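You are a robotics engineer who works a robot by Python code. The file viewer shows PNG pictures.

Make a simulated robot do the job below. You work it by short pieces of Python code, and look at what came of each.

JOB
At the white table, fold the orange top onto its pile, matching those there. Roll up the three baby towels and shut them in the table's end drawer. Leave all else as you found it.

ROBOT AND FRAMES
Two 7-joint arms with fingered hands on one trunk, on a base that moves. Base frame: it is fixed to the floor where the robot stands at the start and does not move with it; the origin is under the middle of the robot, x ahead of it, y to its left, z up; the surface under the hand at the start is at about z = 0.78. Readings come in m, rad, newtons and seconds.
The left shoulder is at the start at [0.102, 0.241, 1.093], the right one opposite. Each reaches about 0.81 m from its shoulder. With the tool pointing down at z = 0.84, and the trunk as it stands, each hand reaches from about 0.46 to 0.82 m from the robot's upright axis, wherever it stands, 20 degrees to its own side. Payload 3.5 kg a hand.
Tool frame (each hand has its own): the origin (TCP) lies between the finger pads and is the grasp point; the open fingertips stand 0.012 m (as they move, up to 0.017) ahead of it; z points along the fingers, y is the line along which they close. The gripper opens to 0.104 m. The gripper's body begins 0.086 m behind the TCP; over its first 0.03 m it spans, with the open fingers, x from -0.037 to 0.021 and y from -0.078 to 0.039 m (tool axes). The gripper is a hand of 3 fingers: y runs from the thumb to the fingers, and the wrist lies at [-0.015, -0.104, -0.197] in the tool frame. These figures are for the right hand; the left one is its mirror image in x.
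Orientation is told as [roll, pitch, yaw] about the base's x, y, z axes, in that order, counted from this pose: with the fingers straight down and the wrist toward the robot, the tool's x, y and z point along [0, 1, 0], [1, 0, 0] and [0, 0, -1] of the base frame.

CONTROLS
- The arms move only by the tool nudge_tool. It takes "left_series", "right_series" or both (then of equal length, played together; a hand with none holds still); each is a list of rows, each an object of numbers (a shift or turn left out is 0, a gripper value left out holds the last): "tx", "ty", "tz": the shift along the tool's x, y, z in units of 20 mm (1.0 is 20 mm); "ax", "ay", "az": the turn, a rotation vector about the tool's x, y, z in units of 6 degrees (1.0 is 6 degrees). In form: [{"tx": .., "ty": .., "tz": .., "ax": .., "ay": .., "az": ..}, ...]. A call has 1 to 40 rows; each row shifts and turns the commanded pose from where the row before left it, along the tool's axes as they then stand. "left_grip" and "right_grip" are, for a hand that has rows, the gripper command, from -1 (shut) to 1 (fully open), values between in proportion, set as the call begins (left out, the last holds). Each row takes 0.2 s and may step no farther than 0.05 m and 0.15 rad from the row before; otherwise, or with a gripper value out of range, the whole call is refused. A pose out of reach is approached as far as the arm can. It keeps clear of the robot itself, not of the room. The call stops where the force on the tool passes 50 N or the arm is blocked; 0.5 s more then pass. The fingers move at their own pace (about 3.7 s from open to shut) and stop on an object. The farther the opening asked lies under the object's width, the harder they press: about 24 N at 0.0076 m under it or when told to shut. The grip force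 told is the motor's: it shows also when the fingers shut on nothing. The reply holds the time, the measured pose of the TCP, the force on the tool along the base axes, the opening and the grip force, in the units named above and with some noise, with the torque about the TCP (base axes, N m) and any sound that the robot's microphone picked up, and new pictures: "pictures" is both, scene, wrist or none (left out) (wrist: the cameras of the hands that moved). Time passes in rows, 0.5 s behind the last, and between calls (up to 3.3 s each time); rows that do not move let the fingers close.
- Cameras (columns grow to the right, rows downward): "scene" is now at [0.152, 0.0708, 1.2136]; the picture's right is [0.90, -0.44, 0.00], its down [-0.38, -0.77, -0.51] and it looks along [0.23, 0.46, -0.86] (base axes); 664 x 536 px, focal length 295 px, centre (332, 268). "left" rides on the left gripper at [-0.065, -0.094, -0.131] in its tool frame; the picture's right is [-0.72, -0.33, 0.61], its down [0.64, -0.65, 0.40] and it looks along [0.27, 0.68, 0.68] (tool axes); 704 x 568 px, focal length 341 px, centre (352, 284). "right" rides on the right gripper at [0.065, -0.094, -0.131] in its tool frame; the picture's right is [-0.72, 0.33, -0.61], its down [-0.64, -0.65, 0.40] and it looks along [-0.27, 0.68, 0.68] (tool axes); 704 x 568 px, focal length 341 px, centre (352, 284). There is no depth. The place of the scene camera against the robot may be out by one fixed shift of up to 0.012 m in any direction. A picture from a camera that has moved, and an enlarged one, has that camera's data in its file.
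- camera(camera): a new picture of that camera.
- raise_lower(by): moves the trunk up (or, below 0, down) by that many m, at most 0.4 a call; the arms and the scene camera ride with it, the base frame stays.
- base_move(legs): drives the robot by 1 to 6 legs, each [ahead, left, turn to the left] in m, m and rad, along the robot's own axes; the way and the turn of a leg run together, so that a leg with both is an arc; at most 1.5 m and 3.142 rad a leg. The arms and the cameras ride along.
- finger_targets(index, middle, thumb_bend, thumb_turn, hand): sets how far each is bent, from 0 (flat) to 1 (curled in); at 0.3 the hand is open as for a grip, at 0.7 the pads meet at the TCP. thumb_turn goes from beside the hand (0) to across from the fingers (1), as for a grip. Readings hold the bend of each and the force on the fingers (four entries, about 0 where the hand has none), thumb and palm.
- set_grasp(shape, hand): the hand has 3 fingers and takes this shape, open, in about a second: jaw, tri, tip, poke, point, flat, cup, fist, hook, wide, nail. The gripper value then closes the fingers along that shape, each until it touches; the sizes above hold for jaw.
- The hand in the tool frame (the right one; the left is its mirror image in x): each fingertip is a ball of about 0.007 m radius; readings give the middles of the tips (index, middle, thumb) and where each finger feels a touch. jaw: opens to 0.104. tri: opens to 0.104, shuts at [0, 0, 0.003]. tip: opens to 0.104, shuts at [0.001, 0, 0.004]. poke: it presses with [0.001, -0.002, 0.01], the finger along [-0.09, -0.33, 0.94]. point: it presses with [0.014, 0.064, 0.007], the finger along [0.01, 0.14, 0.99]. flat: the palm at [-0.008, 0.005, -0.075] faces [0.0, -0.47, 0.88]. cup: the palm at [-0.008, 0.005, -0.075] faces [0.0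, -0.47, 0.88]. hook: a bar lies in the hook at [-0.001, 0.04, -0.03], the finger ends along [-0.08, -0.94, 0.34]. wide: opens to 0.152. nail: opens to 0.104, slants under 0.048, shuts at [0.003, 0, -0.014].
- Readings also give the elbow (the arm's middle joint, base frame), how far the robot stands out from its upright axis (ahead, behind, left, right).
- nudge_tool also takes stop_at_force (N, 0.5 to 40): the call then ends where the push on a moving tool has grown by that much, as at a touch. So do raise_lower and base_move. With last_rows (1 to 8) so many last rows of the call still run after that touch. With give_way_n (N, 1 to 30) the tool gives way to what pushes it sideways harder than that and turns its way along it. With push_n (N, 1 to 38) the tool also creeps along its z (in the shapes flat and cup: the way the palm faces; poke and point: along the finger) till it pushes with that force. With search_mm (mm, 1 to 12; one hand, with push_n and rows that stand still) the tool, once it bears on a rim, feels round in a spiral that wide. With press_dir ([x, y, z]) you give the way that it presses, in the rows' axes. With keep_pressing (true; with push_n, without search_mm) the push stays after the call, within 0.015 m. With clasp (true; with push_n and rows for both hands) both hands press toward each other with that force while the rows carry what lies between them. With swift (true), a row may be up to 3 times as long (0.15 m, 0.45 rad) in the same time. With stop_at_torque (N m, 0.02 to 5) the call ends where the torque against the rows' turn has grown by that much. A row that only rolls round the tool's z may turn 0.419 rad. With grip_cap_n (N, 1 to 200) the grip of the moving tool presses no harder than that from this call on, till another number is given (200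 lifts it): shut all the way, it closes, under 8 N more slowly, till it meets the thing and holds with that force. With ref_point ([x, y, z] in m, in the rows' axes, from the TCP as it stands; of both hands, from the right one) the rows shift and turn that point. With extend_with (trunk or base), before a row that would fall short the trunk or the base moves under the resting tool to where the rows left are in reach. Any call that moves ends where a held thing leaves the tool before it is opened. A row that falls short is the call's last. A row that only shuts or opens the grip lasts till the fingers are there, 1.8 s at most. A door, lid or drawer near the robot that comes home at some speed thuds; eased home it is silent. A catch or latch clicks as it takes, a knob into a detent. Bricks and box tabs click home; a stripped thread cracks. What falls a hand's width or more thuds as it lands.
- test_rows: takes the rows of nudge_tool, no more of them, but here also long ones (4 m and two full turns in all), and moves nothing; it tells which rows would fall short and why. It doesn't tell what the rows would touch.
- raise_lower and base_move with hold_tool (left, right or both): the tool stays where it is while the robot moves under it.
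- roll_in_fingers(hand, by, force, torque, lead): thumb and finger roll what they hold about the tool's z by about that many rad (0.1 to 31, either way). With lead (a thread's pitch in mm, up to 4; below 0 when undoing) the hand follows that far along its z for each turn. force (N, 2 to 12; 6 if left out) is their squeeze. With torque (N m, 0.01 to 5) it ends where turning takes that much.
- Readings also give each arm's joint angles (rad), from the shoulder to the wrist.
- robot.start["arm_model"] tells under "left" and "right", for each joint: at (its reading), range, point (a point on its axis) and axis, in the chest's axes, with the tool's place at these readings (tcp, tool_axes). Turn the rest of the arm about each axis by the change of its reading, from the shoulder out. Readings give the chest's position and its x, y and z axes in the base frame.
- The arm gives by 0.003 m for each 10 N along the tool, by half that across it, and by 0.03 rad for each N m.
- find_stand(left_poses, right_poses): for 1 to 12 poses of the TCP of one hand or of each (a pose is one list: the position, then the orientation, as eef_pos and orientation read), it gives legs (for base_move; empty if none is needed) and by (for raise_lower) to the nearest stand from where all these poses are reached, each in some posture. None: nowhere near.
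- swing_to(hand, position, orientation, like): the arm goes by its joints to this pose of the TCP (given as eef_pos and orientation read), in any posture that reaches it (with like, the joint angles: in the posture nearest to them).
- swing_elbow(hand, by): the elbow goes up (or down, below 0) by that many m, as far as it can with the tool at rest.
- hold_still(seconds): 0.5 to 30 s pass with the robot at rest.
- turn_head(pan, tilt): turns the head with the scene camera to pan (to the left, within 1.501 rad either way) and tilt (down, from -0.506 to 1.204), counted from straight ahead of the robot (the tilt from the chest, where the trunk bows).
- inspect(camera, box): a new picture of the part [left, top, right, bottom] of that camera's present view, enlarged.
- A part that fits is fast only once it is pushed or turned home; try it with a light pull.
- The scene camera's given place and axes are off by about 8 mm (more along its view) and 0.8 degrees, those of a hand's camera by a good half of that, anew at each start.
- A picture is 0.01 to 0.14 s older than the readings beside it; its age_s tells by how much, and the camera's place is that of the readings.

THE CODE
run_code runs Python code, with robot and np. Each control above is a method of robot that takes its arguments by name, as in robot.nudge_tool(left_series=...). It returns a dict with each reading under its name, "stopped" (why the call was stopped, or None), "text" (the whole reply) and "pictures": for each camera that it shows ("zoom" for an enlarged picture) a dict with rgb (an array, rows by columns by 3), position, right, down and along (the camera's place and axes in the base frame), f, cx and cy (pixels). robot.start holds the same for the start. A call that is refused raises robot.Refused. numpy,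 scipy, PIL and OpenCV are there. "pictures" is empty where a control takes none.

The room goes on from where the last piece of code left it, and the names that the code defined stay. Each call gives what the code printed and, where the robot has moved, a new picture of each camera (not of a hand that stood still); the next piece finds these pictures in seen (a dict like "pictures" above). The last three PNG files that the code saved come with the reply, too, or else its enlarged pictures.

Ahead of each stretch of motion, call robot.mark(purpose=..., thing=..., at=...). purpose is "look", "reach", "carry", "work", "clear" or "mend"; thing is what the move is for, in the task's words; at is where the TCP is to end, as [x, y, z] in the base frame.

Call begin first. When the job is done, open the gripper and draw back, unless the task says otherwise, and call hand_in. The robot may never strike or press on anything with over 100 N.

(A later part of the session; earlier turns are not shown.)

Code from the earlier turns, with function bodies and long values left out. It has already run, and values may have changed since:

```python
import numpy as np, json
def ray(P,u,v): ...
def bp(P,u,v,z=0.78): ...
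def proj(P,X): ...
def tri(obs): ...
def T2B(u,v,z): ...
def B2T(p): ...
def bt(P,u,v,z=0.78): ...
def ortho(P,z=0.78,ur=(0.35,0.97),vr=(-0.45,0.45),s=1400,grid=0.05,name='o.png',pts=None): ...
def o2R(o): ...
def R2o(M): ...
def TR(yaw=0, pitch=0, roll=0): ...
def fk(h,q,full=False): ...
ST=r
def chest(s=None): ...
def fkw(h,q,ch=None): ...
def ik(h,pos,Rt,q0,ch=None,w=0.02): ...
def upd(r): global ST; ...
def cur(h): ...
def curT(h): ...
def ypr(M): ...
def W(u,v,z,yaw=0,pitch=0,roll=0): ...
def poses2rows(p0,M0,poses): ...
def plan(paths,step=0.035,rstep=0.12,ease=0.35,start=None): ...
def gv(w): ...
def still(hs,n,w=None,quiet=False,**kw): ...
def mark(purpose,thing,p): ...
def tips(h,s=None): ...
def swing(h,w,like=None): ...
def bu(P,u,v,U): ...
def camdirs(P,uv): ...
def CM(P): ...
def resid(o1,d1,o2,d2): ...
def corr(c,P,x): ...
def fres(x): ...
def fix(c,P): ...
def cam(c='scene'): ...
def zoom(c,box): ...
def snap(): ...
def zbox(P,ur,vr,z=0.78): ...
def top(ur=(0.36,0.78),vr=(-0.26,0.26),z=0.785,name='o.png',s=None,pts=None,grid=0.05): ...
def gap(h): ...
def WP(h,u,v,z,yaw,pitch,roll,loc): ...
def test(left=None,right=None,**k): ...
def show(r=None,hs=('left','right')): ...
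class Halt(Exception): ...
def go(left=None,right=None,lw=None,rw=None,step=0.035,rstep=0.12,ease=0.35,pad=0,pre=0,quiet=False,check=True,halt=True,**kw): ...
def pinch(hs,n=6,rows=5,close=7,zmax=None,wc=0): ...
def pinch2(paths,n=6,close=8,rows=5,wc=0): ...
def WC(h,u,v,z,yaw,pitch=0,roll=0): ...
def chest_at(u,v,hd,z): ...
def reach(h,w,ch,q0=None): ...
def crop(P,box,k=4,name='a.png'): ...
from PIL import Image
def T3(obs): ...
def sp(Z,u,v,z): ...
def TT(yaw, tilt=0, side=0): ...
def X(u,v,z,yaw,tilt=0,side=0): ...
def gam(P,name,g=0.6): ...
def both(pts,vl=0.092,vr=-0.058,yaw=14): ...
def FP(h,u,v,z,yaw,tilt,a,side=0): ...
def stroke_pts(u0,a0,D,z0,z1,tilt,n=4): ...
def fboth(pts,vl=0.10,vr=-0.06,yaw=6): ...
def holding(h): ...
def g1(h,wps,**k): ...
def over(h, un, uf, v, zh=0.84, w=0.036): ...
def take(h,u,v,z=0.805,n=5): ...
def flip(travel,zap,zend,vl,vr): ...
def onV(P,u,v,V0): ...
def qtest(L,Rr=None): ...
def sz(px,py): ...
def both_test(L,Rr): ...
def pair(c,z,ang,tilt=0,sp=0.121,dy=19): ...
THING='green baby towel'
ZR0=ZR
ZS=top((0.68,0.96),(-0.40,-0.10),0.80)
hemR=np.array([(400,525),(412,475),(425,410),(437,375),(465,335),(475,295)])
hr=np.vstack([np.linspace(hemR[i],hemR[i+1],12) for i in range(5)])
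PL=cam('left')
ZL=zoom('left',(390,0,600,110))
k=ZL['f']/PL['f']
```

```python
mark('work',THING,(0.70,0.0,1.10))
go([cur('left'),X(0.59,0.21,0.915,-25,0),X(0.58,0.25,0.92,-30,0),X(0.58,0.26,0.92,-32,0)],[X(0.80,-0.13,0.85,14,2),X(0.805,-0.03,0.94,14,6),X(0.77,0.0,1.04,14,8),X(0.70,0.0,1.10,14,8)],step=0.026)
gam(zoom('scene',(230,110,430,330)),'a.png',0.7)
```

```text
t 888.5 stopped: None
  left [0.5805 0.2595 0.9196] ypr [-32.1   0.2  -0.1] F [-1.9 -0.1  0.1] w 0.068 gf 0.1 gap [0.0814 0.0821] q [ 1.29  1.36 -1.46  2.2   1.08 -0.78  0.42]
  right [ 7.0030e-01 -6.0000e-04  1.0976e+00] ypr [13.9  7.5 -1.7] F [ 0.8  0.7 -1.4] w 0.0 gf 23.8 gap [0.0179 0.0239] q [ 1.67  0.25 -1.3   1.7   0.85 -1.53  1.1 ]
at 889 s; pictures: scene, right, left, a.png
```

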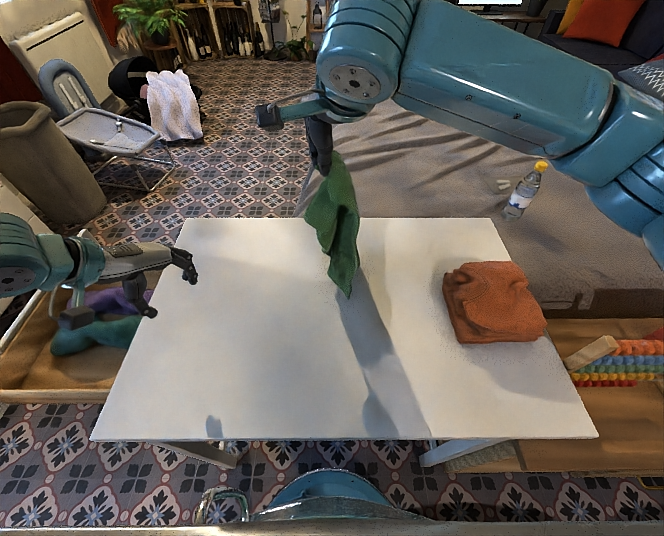

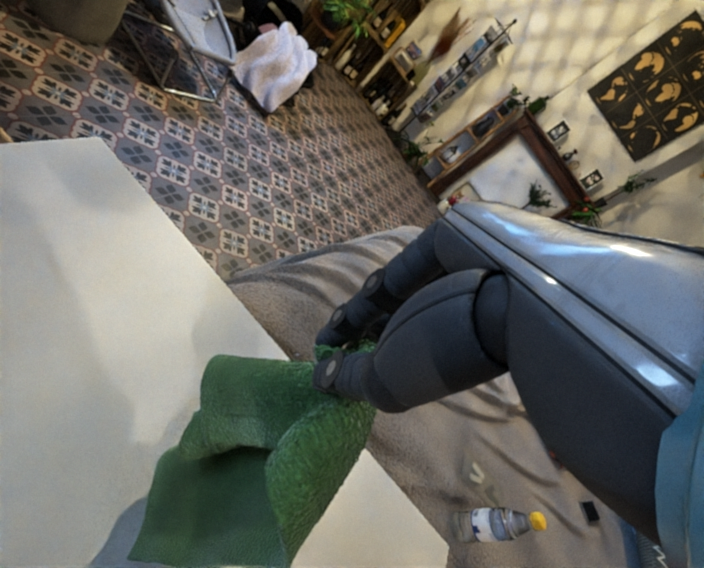

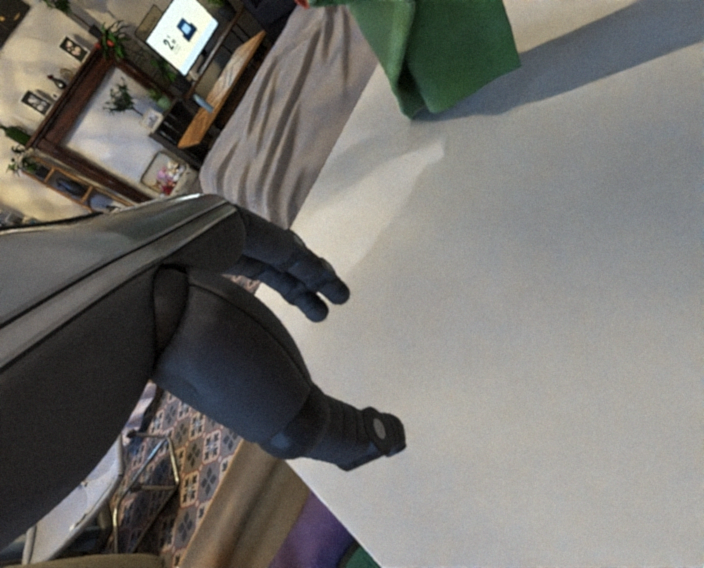

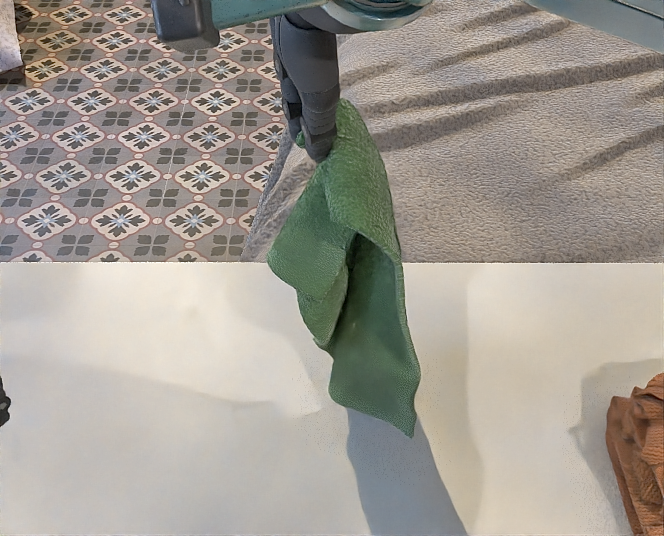

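```python
PS=cam('scene');PR=cam('right');PL=cam('left')
ZS=zoom('scene',(230,130,430,310));gam(ZS,'a.png',0.6)
ZL=zoom('left',(320,0,540,177));gam(ZL,'b.png',0.6)
ZR=zoom('right',(110,330,405,568));gam(ZR,'c.png',0.6)
print('near corner');T3([(PS,348,298),(PR,128,558),(PL,521,66)])
print('bend');T3([(PS,325,272),(PR,160,455),(PL,433,113)])
print('upper left');T3([(PS,304,217),(PR,212,356)])
print('mid');T3([(PS,322,250),(PR,182,448)])
print('far bottom',bt(PL,415,118,0.787).round(3))
```

```text
near corner
[ 0.6413 -0.047   0.814 ] [array([-0.4,  0.5]), array([0.9, 1.1]), array([-1.1,  0.2])]
bend
[0.7079 0.0014 0.8226] [array([ 0. , -0.6]), array([ 0.8, -4. ]), array([ 4.3, -1.2])]
upper left
[0.7284 0.0411 0.9653] [array([-0.6,  0.2]), array([1.3, 0.8])]
mid
[0.6868 0.004  0.9191] [array([ 1. , -0.4]), array([-2.7, -1.1])]
far bottom [ 0.778 -0.035  0.787]
at 894 s; pictures: a.png, b.png, c.png
```

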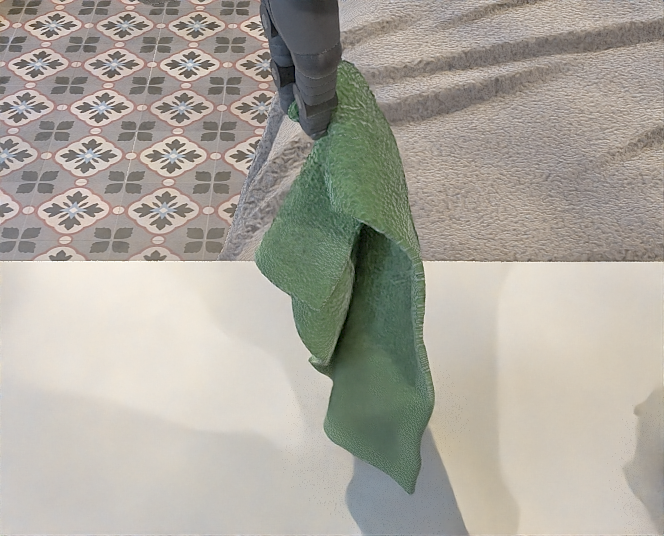

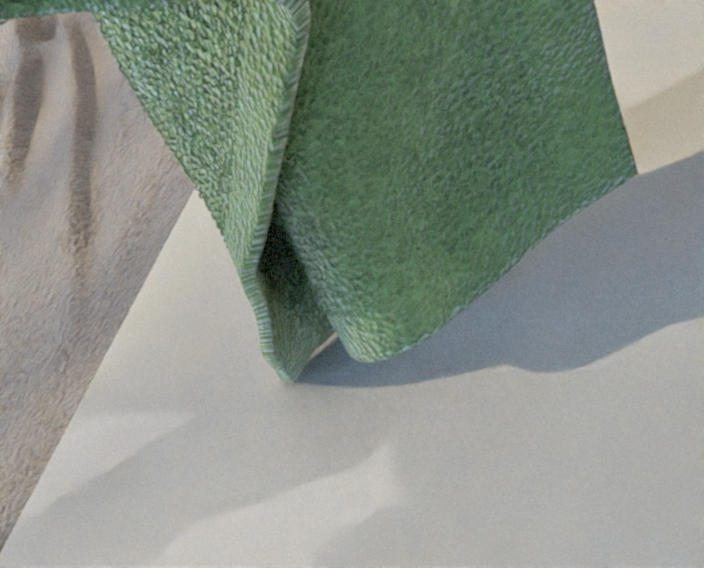

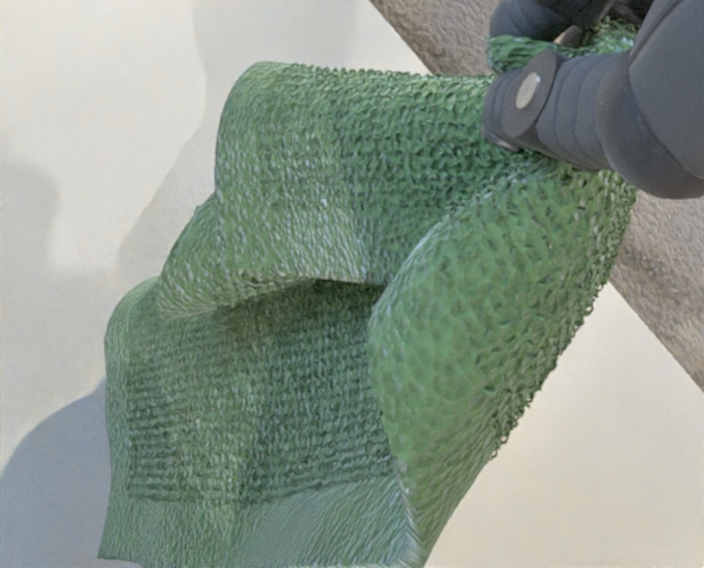

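```python
Rr=[X(0.66,0.0,1.125,35,4),X(0.59,0.0,1.135,70,-2),X(0.535,0.0,1.13,92,-6)]
R2=[X(0.55,0.0,1.095,92,-4),X(0.62,0.0,1.03,92,5),X(0.72,0.0,0.94,92,18),X(0.795,0.0,0.87,88,30)]
if test(None,Rr+R2):
    mark('work',THING,(0.535,0.0,1.13))
    go(None,Rr,step=0.025,rstep=0.1)
    gam(zoom('scene',(230,200,430,400)),'a.png',0.6)
```

```text
25 rows: every row is in reach
t 897.3 stopped: None
  right [5.3440e-01 1.0000e-04 1.1297e+00] ypr [92.2  0.1  5.8] F [ 2.7  0.7 -2.6] w 0.0 gf 24.3 gap [0.0171 0.0234] q [ 1.57  0.35 -1.01  1.8   1.77 -1.48 -0.12]
at 898 s; pictures: scene, right, a.png
```

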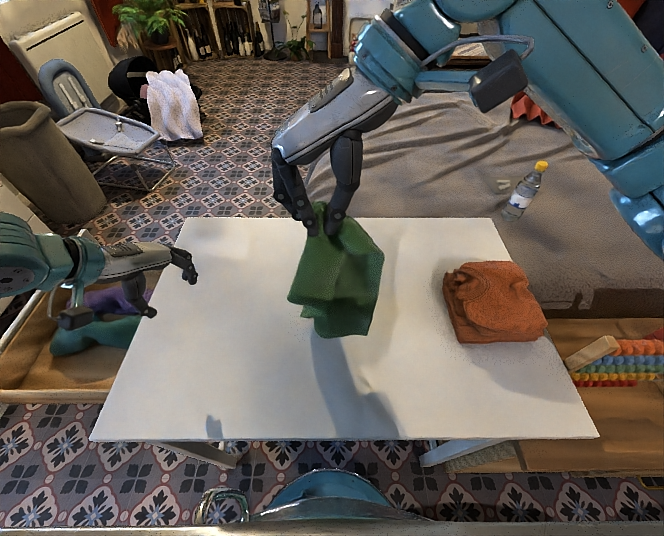

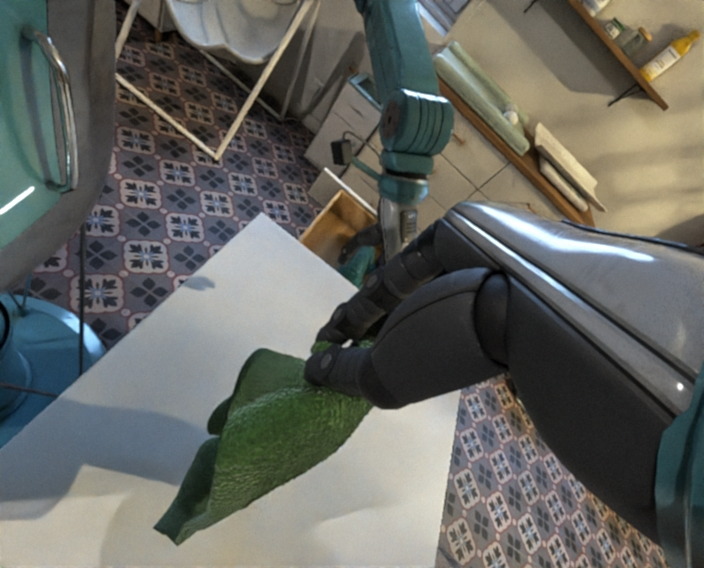

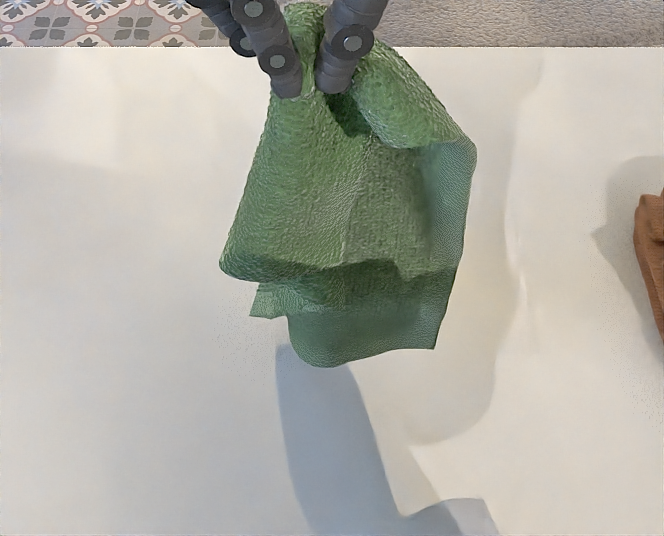

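```python
mark('work',THING,(0.795,0.0,0.87))
go(None,R2,step=0.022)
Z=top((0.46,0.92),(-0.25,0.25),0.79)
```

```text
t 903.6 stopped: None
  right [ 7.956e-01 -1.000e-04  8.694e-01] ypr [ 88.3   0.8 -29.8] F [ 3.6  0.8 -1.8] w 0.0 gf 24.3 gap [0.0159 0.0228] q [ 1.21  0.15 -1.18  0.98  1.25 -0.74 -1.09]
at 904 s; pictures: scene, right, o.png
```

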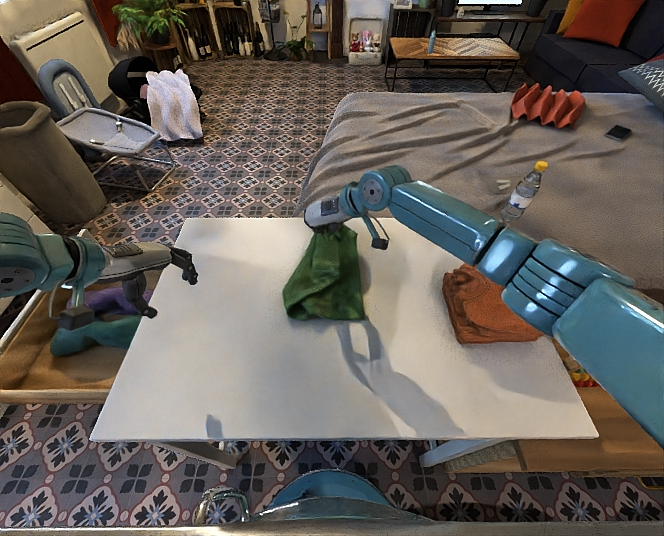

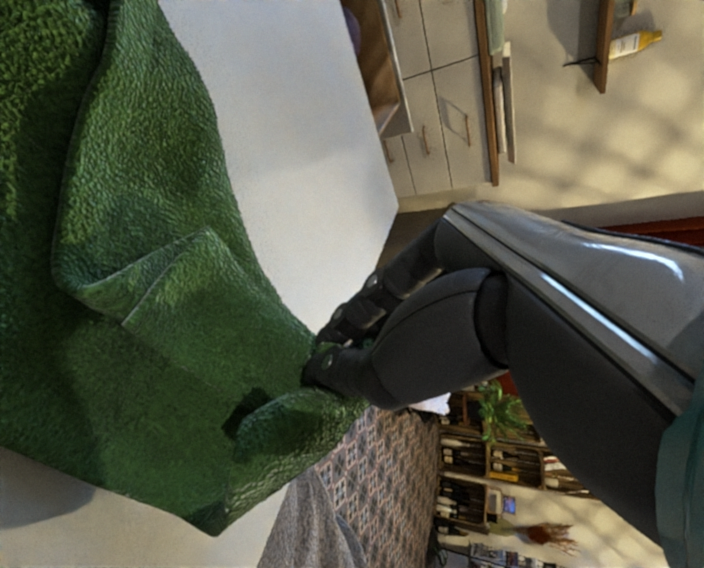

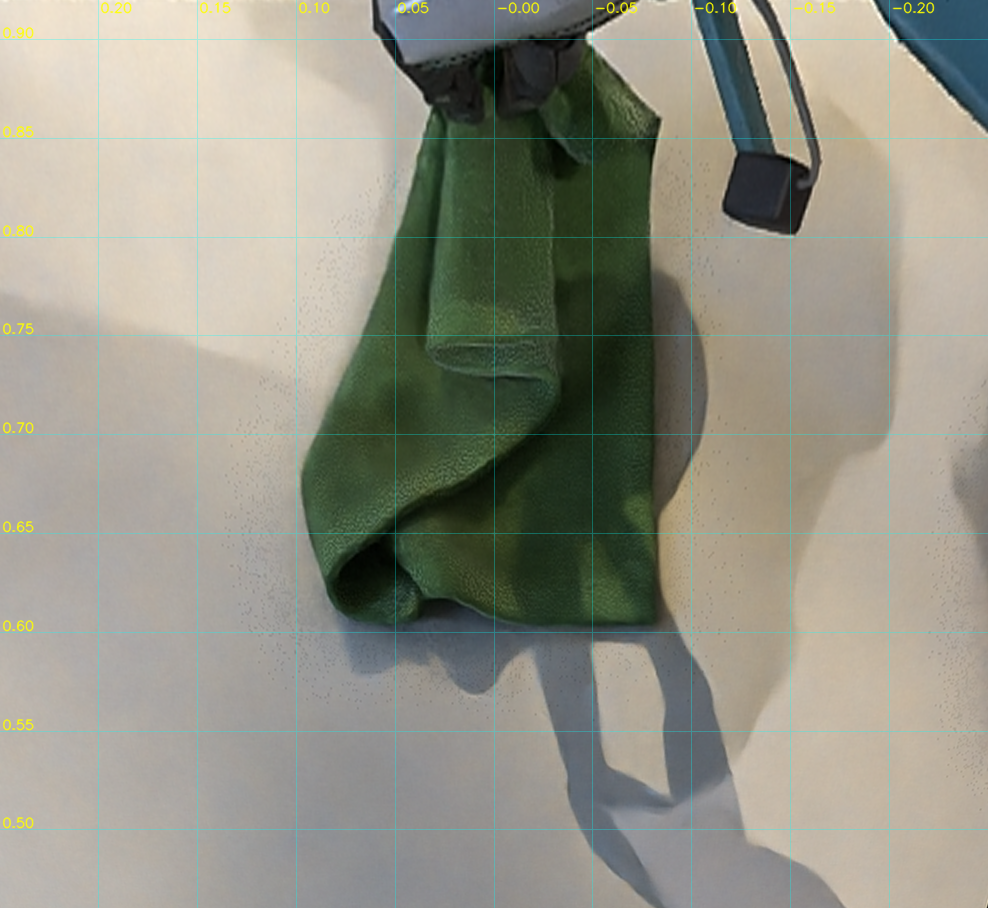

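```python
Z=top((0.52,0.90),(-0.16,0.22))
gam(Z,'a.png',0.7)
PR=cam('right');PL=cam('left')
Image.fromarray(np.hstack([PL['rgb'],PR['rgb']])).save('b.png')
print(curT('right'),curT('left'))
```

```text
[ 7.95611213e-01 -1.31958809e-04  8.69400000e-01] [0.58050027 0.25957659 0.9198    ]
at 904 s; pictures: o.png, a.png, b.png
```

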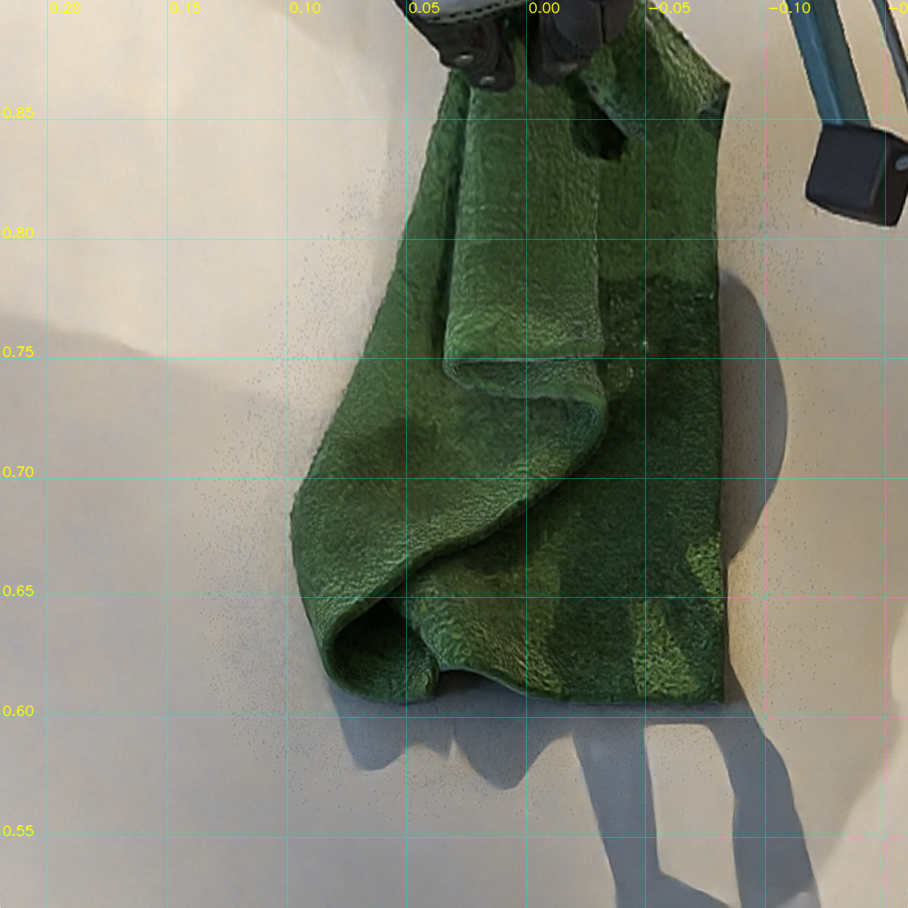

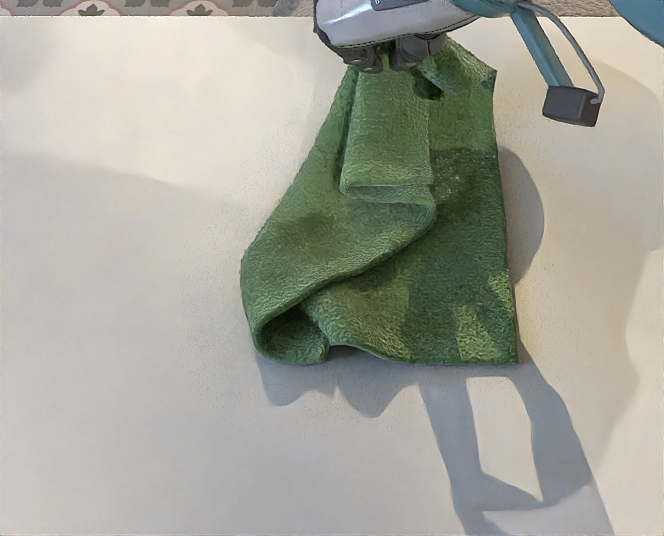

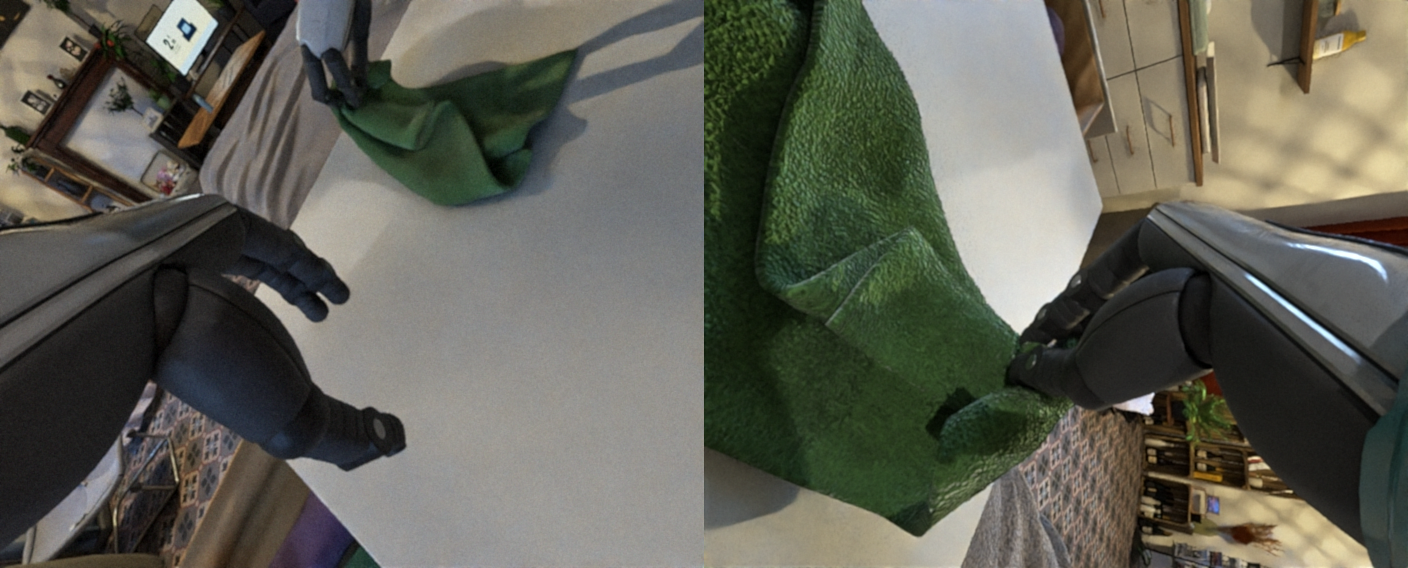

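```python
A=zoom('left',[300,30,600,272]);B=zoom('right',[100,300,420,558]);C=zoom('right',[0,120,300,362])
P=cam('scene');D=zoom('scene',zbox(P,(0.70,0.92),(-0.11,0.09)));E=zoom('scene',zbox(P,(0.59,0.72),(-0.02,0.12)))
gam(A,'a.png',0.7)
Image.fromarray(np.clip((np.hstack([B['rgb'],C['rgb']])/255.)**0.7*255,0,255).astype(np.uint8)).save('b.png')
Image.fromarray(np.clip((np.hstack([D['rgb'],E['rgb']])/255.)**0.7*255,0,255).astype(np.uint8)).save('c.png')
```

```text
at 904 s; pictures: a.png, b.png, c.png
```

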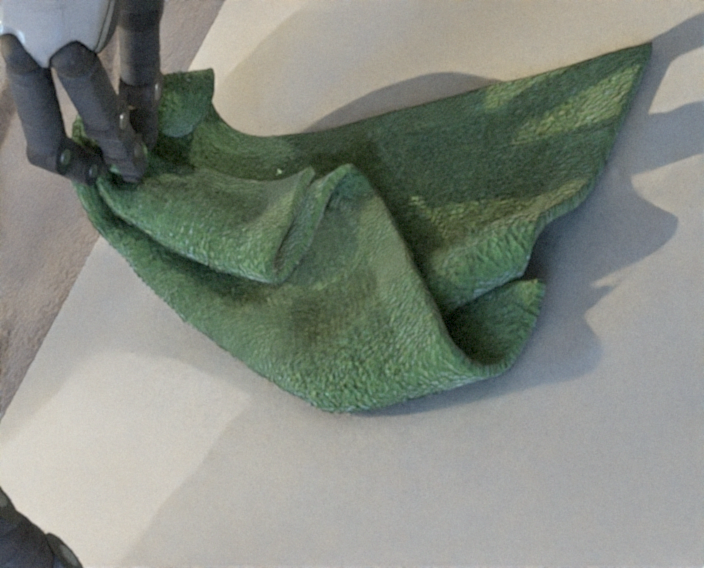

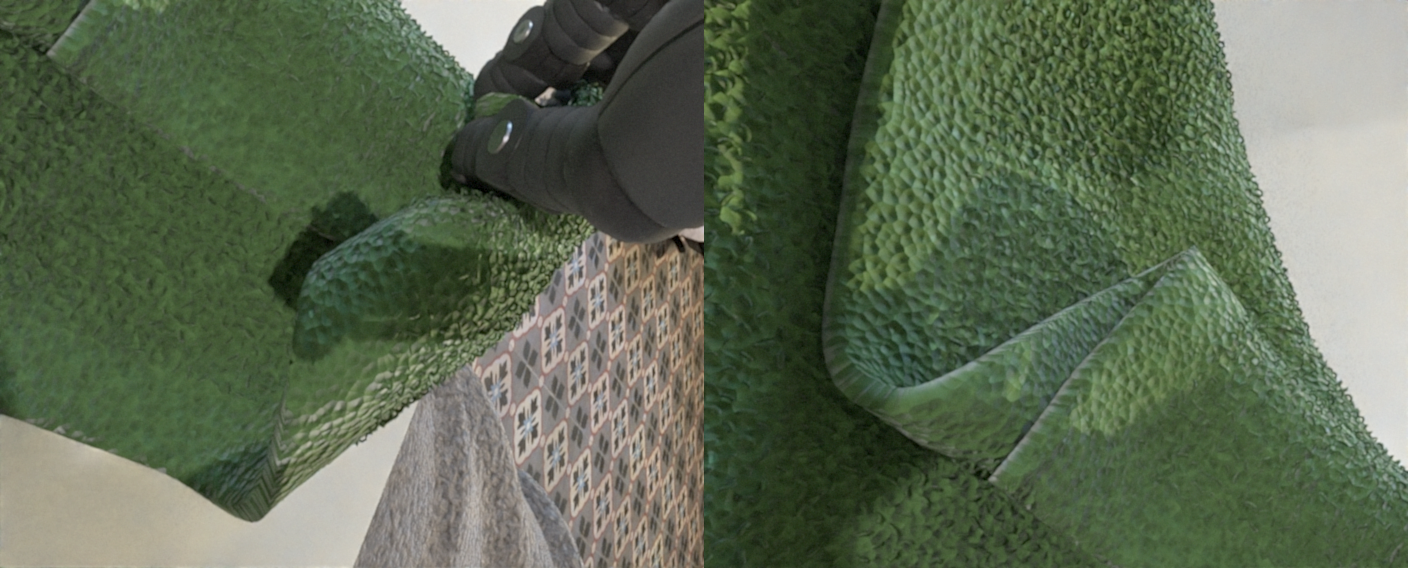

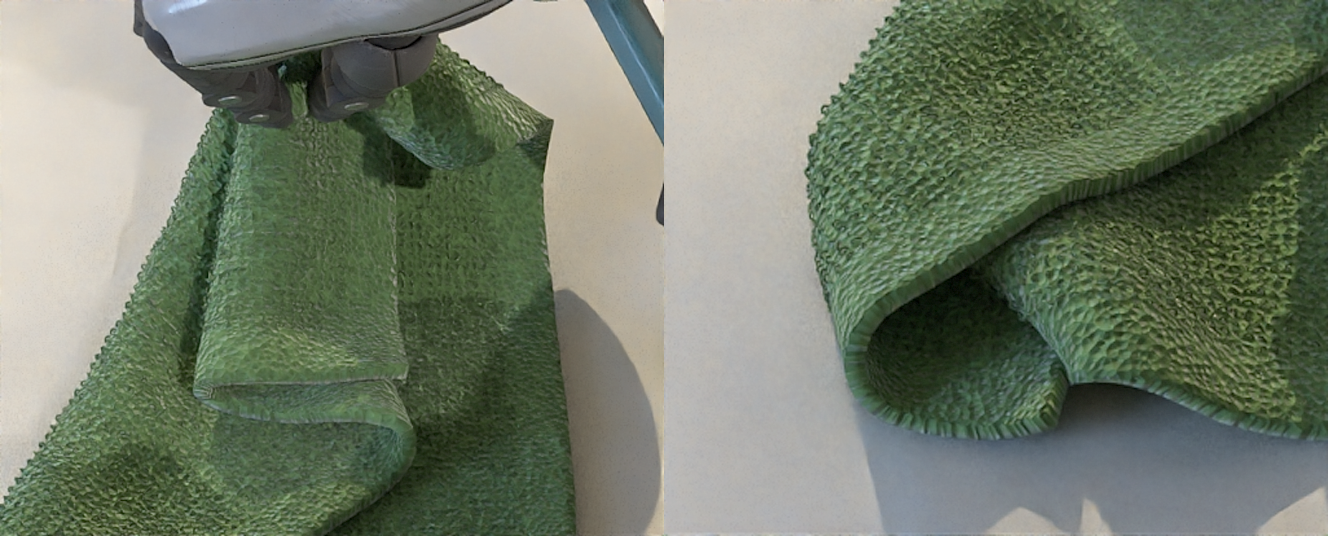

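```python
print('tip');T3([(A,543,282),(E,398,368)])
print('top rim');T3([(A,432,300),(E,385,200)])
print('hump');T3([(A,541,218),(E,440,385)])
# rim curve: match by epipolar geometry
rimE=[(398,368),(395,400),(388,428),(340,433),(290,430),(240,420),(205,400),(192,360),(205,315),(260,270),(320,240),(385,200),(470,175),(560,128)]
rimA=np.array([(543,282),(543,305),(535,328),(522,352),(503,370),(485,372),(465,360),(445,332),(432,300),(415,262),(390,222),(365,180),(350,166)],float)
tt=np.linspace(0,len(rimA)-1,200);rA=np.c_[np.interp(tt,range(len(rimA)),rimA[:,0]),np.interp(tt,range(len(rimA)),rimA[:,1])]
for u,v in rimE:
    res=[]
    for k,(a,b) in enumerate(rA):
        Xp,e=tri([(A,a,b),(E,u,v)]);res.append((np.max(np.abs(e)),k,B2T(Xp)))
    er=np.array([r[0] for r in res]);loc=[k for k in range(len(er)) if (k==0 or er[k]<=er[k-1]) and (k==len(er)-1 or er[k]<=er[k+1])]
    print((u,v),[(round(float(er[k]),4),k,res[k][2].round(3).tolist()) for k in loc])
```

```text
tip
[0.611  0.0368 0.7969] [array([-13.8,  -3.9]), array([-0.9, 24.5])]
top rim
[0.6543 0.0412 0.7959] [array([-12.1,  -3.2]), array([ 1.1, 23. ])]
hump
[0.6042 0.0267 0.815 ] [array([4.3, 1. ]), array([-0.1, -7.3])]
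(398, 368) [(24.5, 0, [0.611, 0.037, 0.797]), (0.3, 90, [0.646, 0.041, 0.747])]
(395, 400) [(8.5, 0, [0.608, 0.037, 0.796]), (0.1, 75, [0.639, 0.042, 0.745])]
(388, 428) [(0.2, 11, [0.607, 0.039, 0.788]), (0.1, 55, [0.626, 0.042, 0.755])]
(340, 433) [(0.1, 18, [0.603, 0.049, 0.794]), (0.1, 19, [0.603, 0.049, 0.794]), (0.1, 20, [0.603, 0.049, 0.793]), (0.1, 48, [0.615, 0.051, 0.772]), (0.1, 49, [0.615, 0.051, 0.772])]
(290, 430) [(0.2, 15, [0.596, 0.058, 0.808]), (0.1, 52, [0.61, 0.061, 0.782])]
(240, 420) [(0.1, 4, [0.589, 0.066, 0.825]), (0.1, 61, [0.608, 0.071, 0.79])]
(205, 400) [(8.0, 0, [0.586, 0.072, 0.835]), (16.6, 38, [0.596, 0.075, 0.814]), (0.3, 75, [0.61, 0.078, 0.796])]
(192, 360) [(27.9, 0, [0.588, 0.074, 0.84]), (0.3, 95, [0.615, 0.08, 0.804])]
(205, 315) [(50.4, 0, [0.593, 0.072, 0.84]), (58.9, 38, [0.602, 0.075, 0.82]), (0.4, 111, [0.621, 0.077, 0.813])]
(260, 270) [(72.9, 0, [0.602, 0.063, 0.833]), (0.3, 127, [0.63, 0.066, 0.816])]
(320, 240) [(88.0, 0, [0.611, 0.053, 0.824]), (0.4, 136, [0.639, 0.054, 0.813])]
(385, 200) [(108.0, 0, [0.622, 0.041, 0.814]), (0.5, 147, [0.65, 0.04, 0.812])]
(470, 175) [(120.7, 0, [0.634, 0.025, 0.798]), (0.5, 152, [0.664, 0.023, 0.8])]
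(560, 128) [(144.3, 0, [0.649, 0.007, 0.783]), (1.0, 160, [0.682, 0.003, 0.792]), (1.0, 161, [0.682, 0.003, 0.793])]
at 904 s; pictures: none, as the robot has not moved
```

```python
mark('reach',THING,(0.626,0.058,0.80))
L=[X(0.575,0.13,0.875,-8,15),X(0.590,0.064,0.835,8,25),X(0.606,0.060,0.815,10,27)]
Rr=[X(0.80,0.015,0.878,78,30),X(0.805,0.03,0.885,65,30),X(0.81,0.04,0.888,55,30)]
go(L,Rr,lw=0.0,step=0.02,pad=1)
Z=top((0.52,0.90),(-0.16,0.22))
PL=cam('left');A=zoom('left',[230,120,530,362]);gam(A,'a.png',0.7)
```

```text
t 907.1 stopped: None
  left [0.6054 0.0608 0.8146] ypr [11.5 26.4 -5.1] F [ 0.2 -0.3 -0.2] w 0.0 gf 3.3 gap [0.0109 0.0139] q [ 0.78  0.45 -1.56  1.94 -0.45 -1.6   1.74]
  right [0.8098 0.0402 0.8876] ypr [ 58.9  16.9 -25.5] F [ 2.6  0.7 -1.8] w 0.0 gf 24.1 gap [0.0168 0.0228] q [ 1.06  0.06 -1.05  1.09  0.48 -0.63 -0.12]
at 907 s; pictures: scene, right, left, o.png, a.png
```

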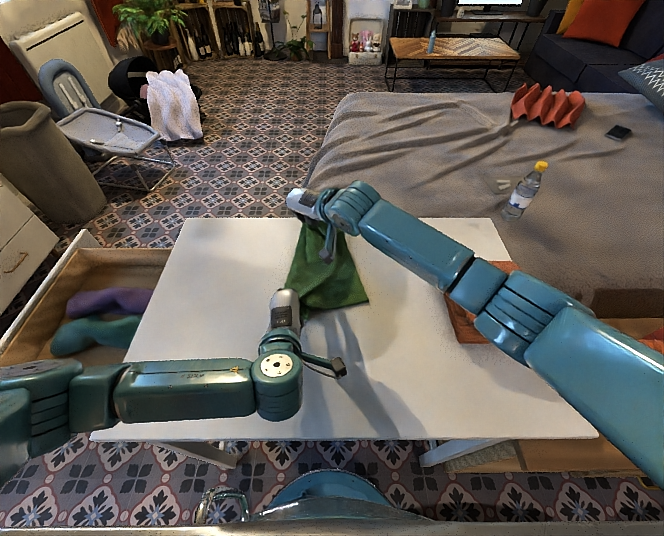

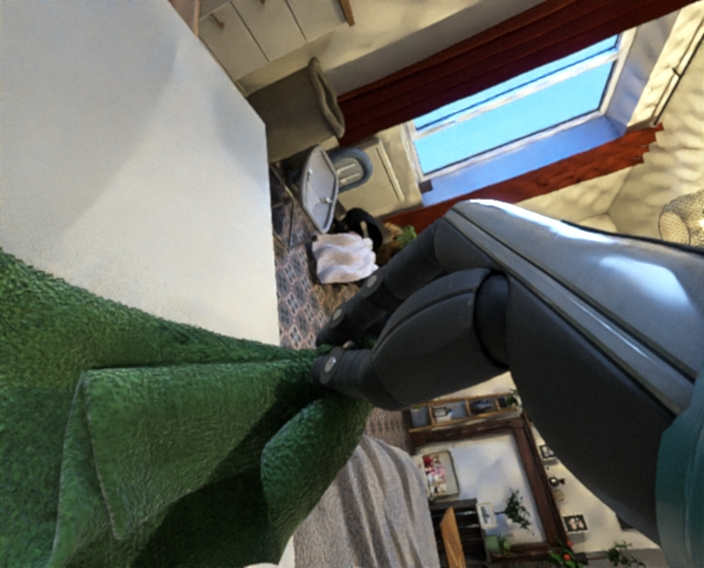

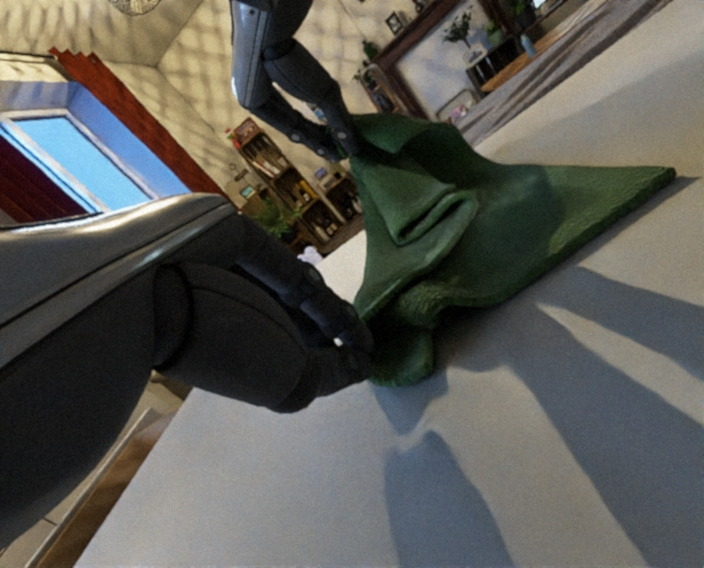

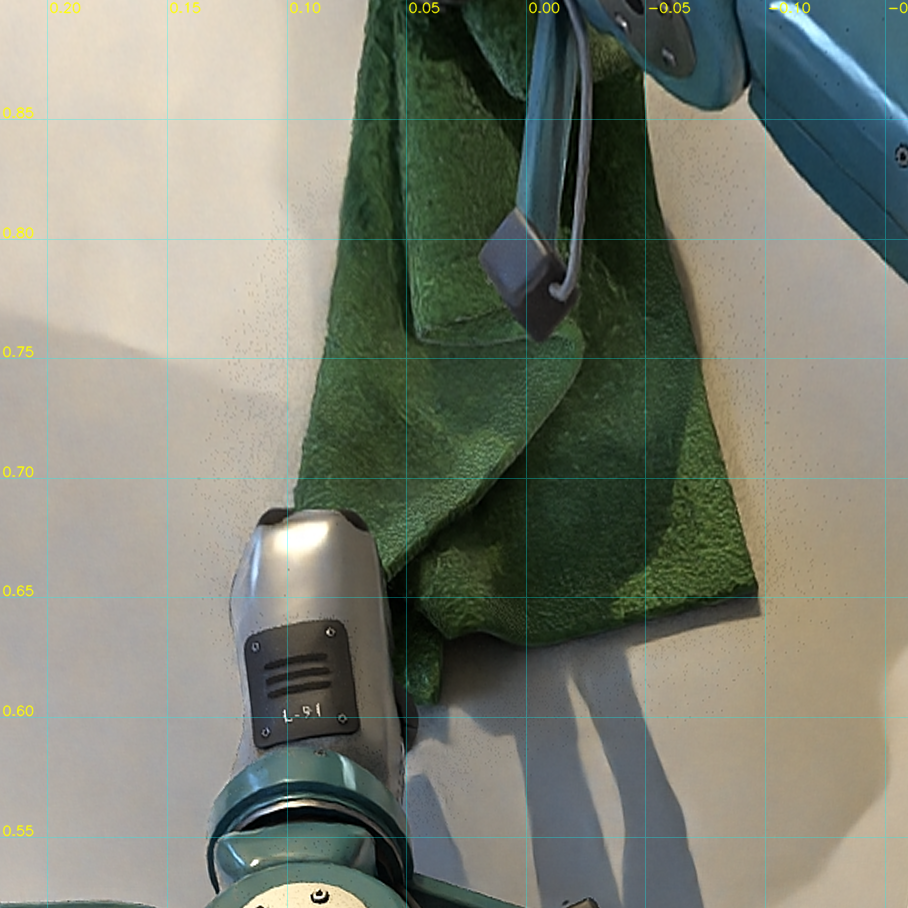

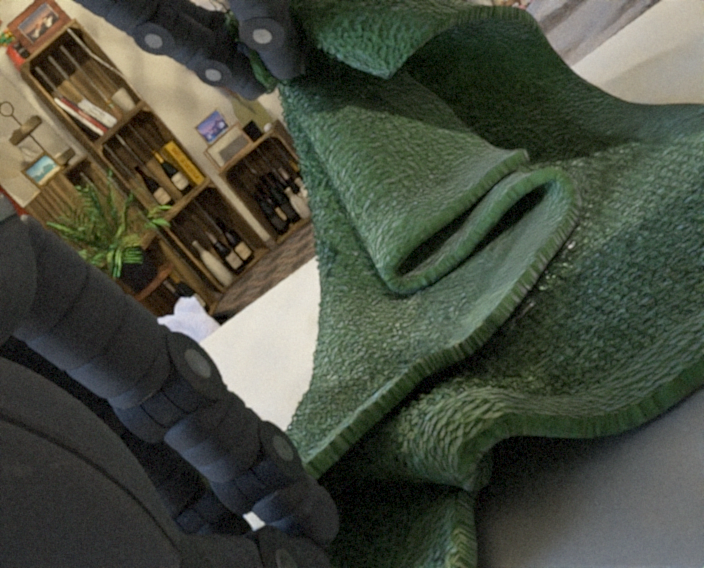

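```python
A=zoom('left',[300,250,500,411])
im=Image.fromarray(np.clip((A['rgb']/255.)**0.55*255,0,255).astype(np.uint8))
from PIL import ImageDraw
d=ImageDraw.Draw(im)
for u in (0.61,0.62,0.63,0.64):
    for v in (0.045,0.06,0.075):
        q=proj(A,np.array([T2B(u,v,0.787)]))[0];d.ellipse([q[0]-2,q[1]-2,q[0]+2,q[1]+2],fill='red');d.text((q[0]+3,q[1]),'%d,%d'%(u*1000,v*1000),fill='yellow')
im.save('a.png')
```

```text
at 907 s; pictures: a.png
```

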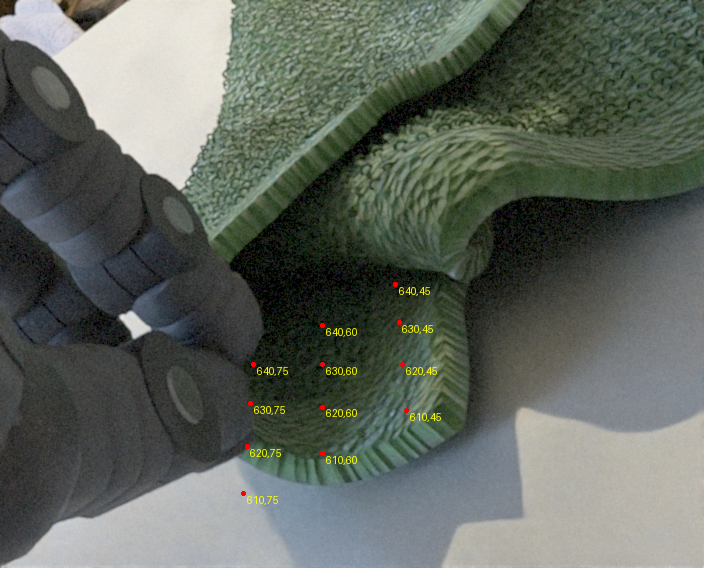

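```python
mark('work',THING,(0.625,0.15,0.798))
g1('left',[X(0.620,0.059,0.806,10,25),X(0.627,0.058,0.8015,10,22)],step=0.008,quiet=True)
f0=ST['left_contact_force'][2]
still(['left'],5,push_n=4.5)
print(ST['left_contact_force'],f0)
p=curT('left');z=p[2]
pl=plan({'left':[X(p[0]-0.004,0.09,z-0.0005,-4,18),X(p[0]-0.004,0.125,z-0.001,-22,14),X(p[0]-0.002,0.155,z-0.001,-38,12)]},0.008,0.08,0.35)
rows=pl['left'][0];print(len(rows))
print(robot.test_rows(left_series=rows)['text'][:300])
if ST['left_contact_force'][2]>2.0:
    r=upd(robot.nudge_tool(left_series=rows,push_n=4.0));show(r,('left',))
Z=top((0.52,0.90),(-0.16,0.22))
```

```text
t 909.8 stopped: None
  left [0.6305 0.0575 0.7955] ypr [10.7 21.7 -3.9] F [-0.2 -0.   3.7] w 0.0 gf 23.3 gap [0.0088 0.0095] q [ 0.82  0.42 -1.52  1.82 -0.31 -1.5   1.71]
[-0.2, -0.1, 3.7] -0.5
14
every row is in reach
left fingertips at the last pose, as now bent (base frame): [[0.508, 0.397, 0.788], [0.51, 0.413, 0.791], [0.506, 0.404, 0.792]]
t 913.0 stopped: None
  left [0.6288 0.154  0.7943] ypr [-38.7   9.7   7.4] F [-1.7 -1.5  3.6] w 0.0 gf 24.5 gap [0.0089 0.0095] q [ 1.16  0.91 -1.73  1.91  0.2  -0.6   1.  ]
at 913 s; pictures: scene, left, o.png
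```

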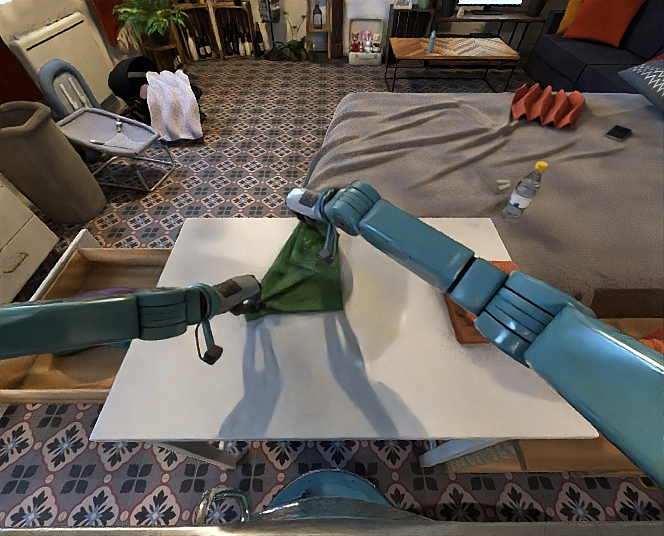

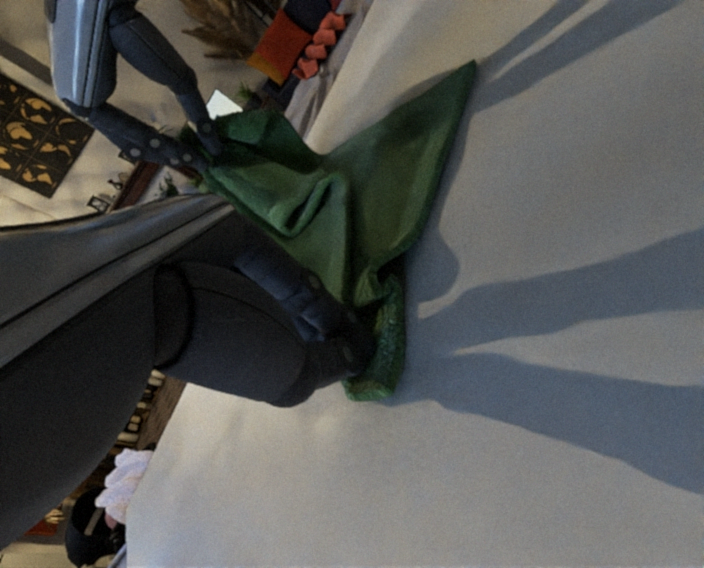

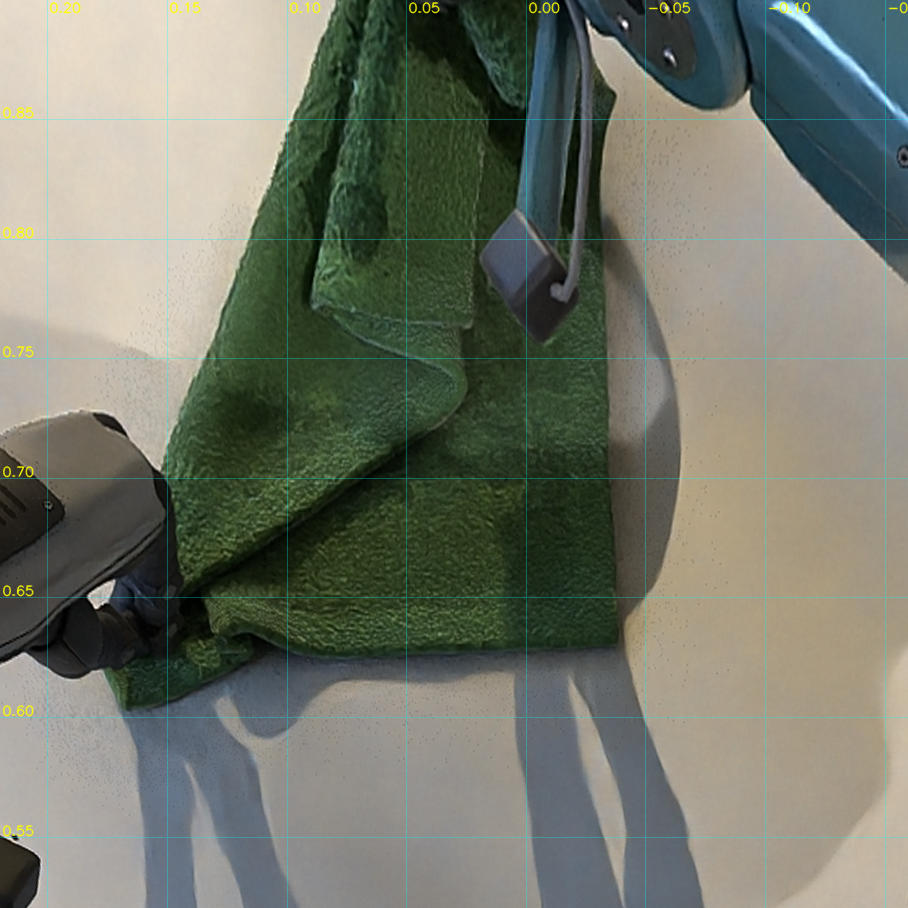

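```python
mark('carry',THING,(0.835,0.08,0.828))
g1('right',[X(0.825,0.062,0.862,32,29),X(0.835,0.08,0.828,10,27)],step=0.018)
mark('reach',THING,(0.67,0.0,0.84))
still(['right'],4,w=0.034,quiet=True)
g1('right',[X(0.815,0.07,0.872,10,24),X(0.74,0.02,0.885,12,10),X(0.67,-0.005,0.85,14,0)],step=0.025,halt=False)
Z=top((0.52,0.90),(-0.16,0.26))
```

```text
Traceback (most recent call last):
  File "code210", line 3, in <module>
    g1('right',[X(0.825,0.062,0.862,32,29),X(0.835,0.08,0.828,10,27)],step=0.018)
    ~~^^^^^^^^^^^^^^^^^^^^^^^^^^^^^^^^^^^^^^^^^^^^^^^^^^^^^^^^^^^^^^^^^^^^^^^^^^^
  File "code139", line 3, in g1
    def g1(h,wps,**k): return go(wps if h=='left' else None,wps if h=='right' else None,**k)
                              ~~^^^^^^^^^^^^^^^^^^^^^^^^^^^^^^^^^^^^^^^^^^^^^^^^^^^^^^^^^^^^
  File "code34", line 26, in go
    if 'every row is in reach' not in t: raise Halt('NOT MOVED (%d rows): '%n+' '.join(l for l in t.split('\n') if 'fingertips at' not in l))
                                         ^^^^^^^^^^^^^^^^^^^^^^^^^^^^^^^^^^^^^^^^^^^^^^^^^^^^^^^^^^^^^^^^^^^^^^^^^^^^^^^^^^^^^^^^^^^^^^^^^^^^
Halt: NOT MOVED (8 rows): right hand would fall short: row 8 (row 8: joint 2 at its end (1 is at the shoulder); short by 0.007 m and 0.07 rad; the last pose is in reach with the trunk moved by -0.1 m; with extend_with the robot looks for a place from which the rows are in reach)
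at 913 s; pictures: scene
```

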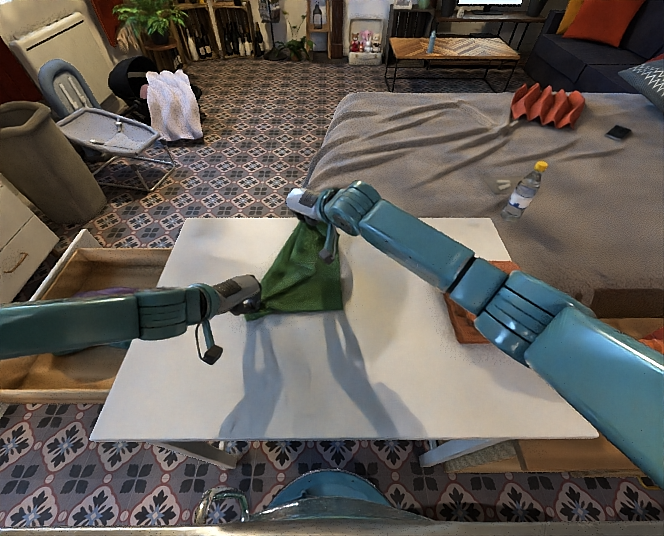

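```python
mark('carry',THING,(0.828,0.068,0.832))
g1('right',[X(0.822,0.056,0.862,38,30),X(0.828,0.068,0.832,22,30)],step=0.018)
mark('reach',THING,(0.67,0.0,0.84))
still(['right'],4,w=0.034,quiet=True)
g1('right',[X(0.808,0.058,0.874,20,25),X(0.74,0.015,0.885,16,10),X(0.67,-0.005,0.85,14,0)],step=0.025,halt=False)
Z=top((0.52,0.90),(-0.16,0.26))
```

```text
t 914.8 stopped: None
  right [0.8277 0.068  0.8325] ypr [ 25.3  27.8 -12.4] F [ 1.1  0.3 -1.1] w 0.0 gf 23.5 gap [0.0148 0.0217] q [ 1.   -0.24 -1.03  0.62 -0.44 -0.53  1.02]
t 919.9 stopped: None
  right [ 0.6703 -0.0036  0.8505] ypr [13.7 -0.1  0.2] F [ 0.2  0.5 -0.8] w 0.0347 gf 0.0 gap [0.0496 0.0499] q [ 0.94  0.19 -1.13  1.6   0.31 -1.38  0.91]
at 920 s; pictures: scene, right, o.png
```

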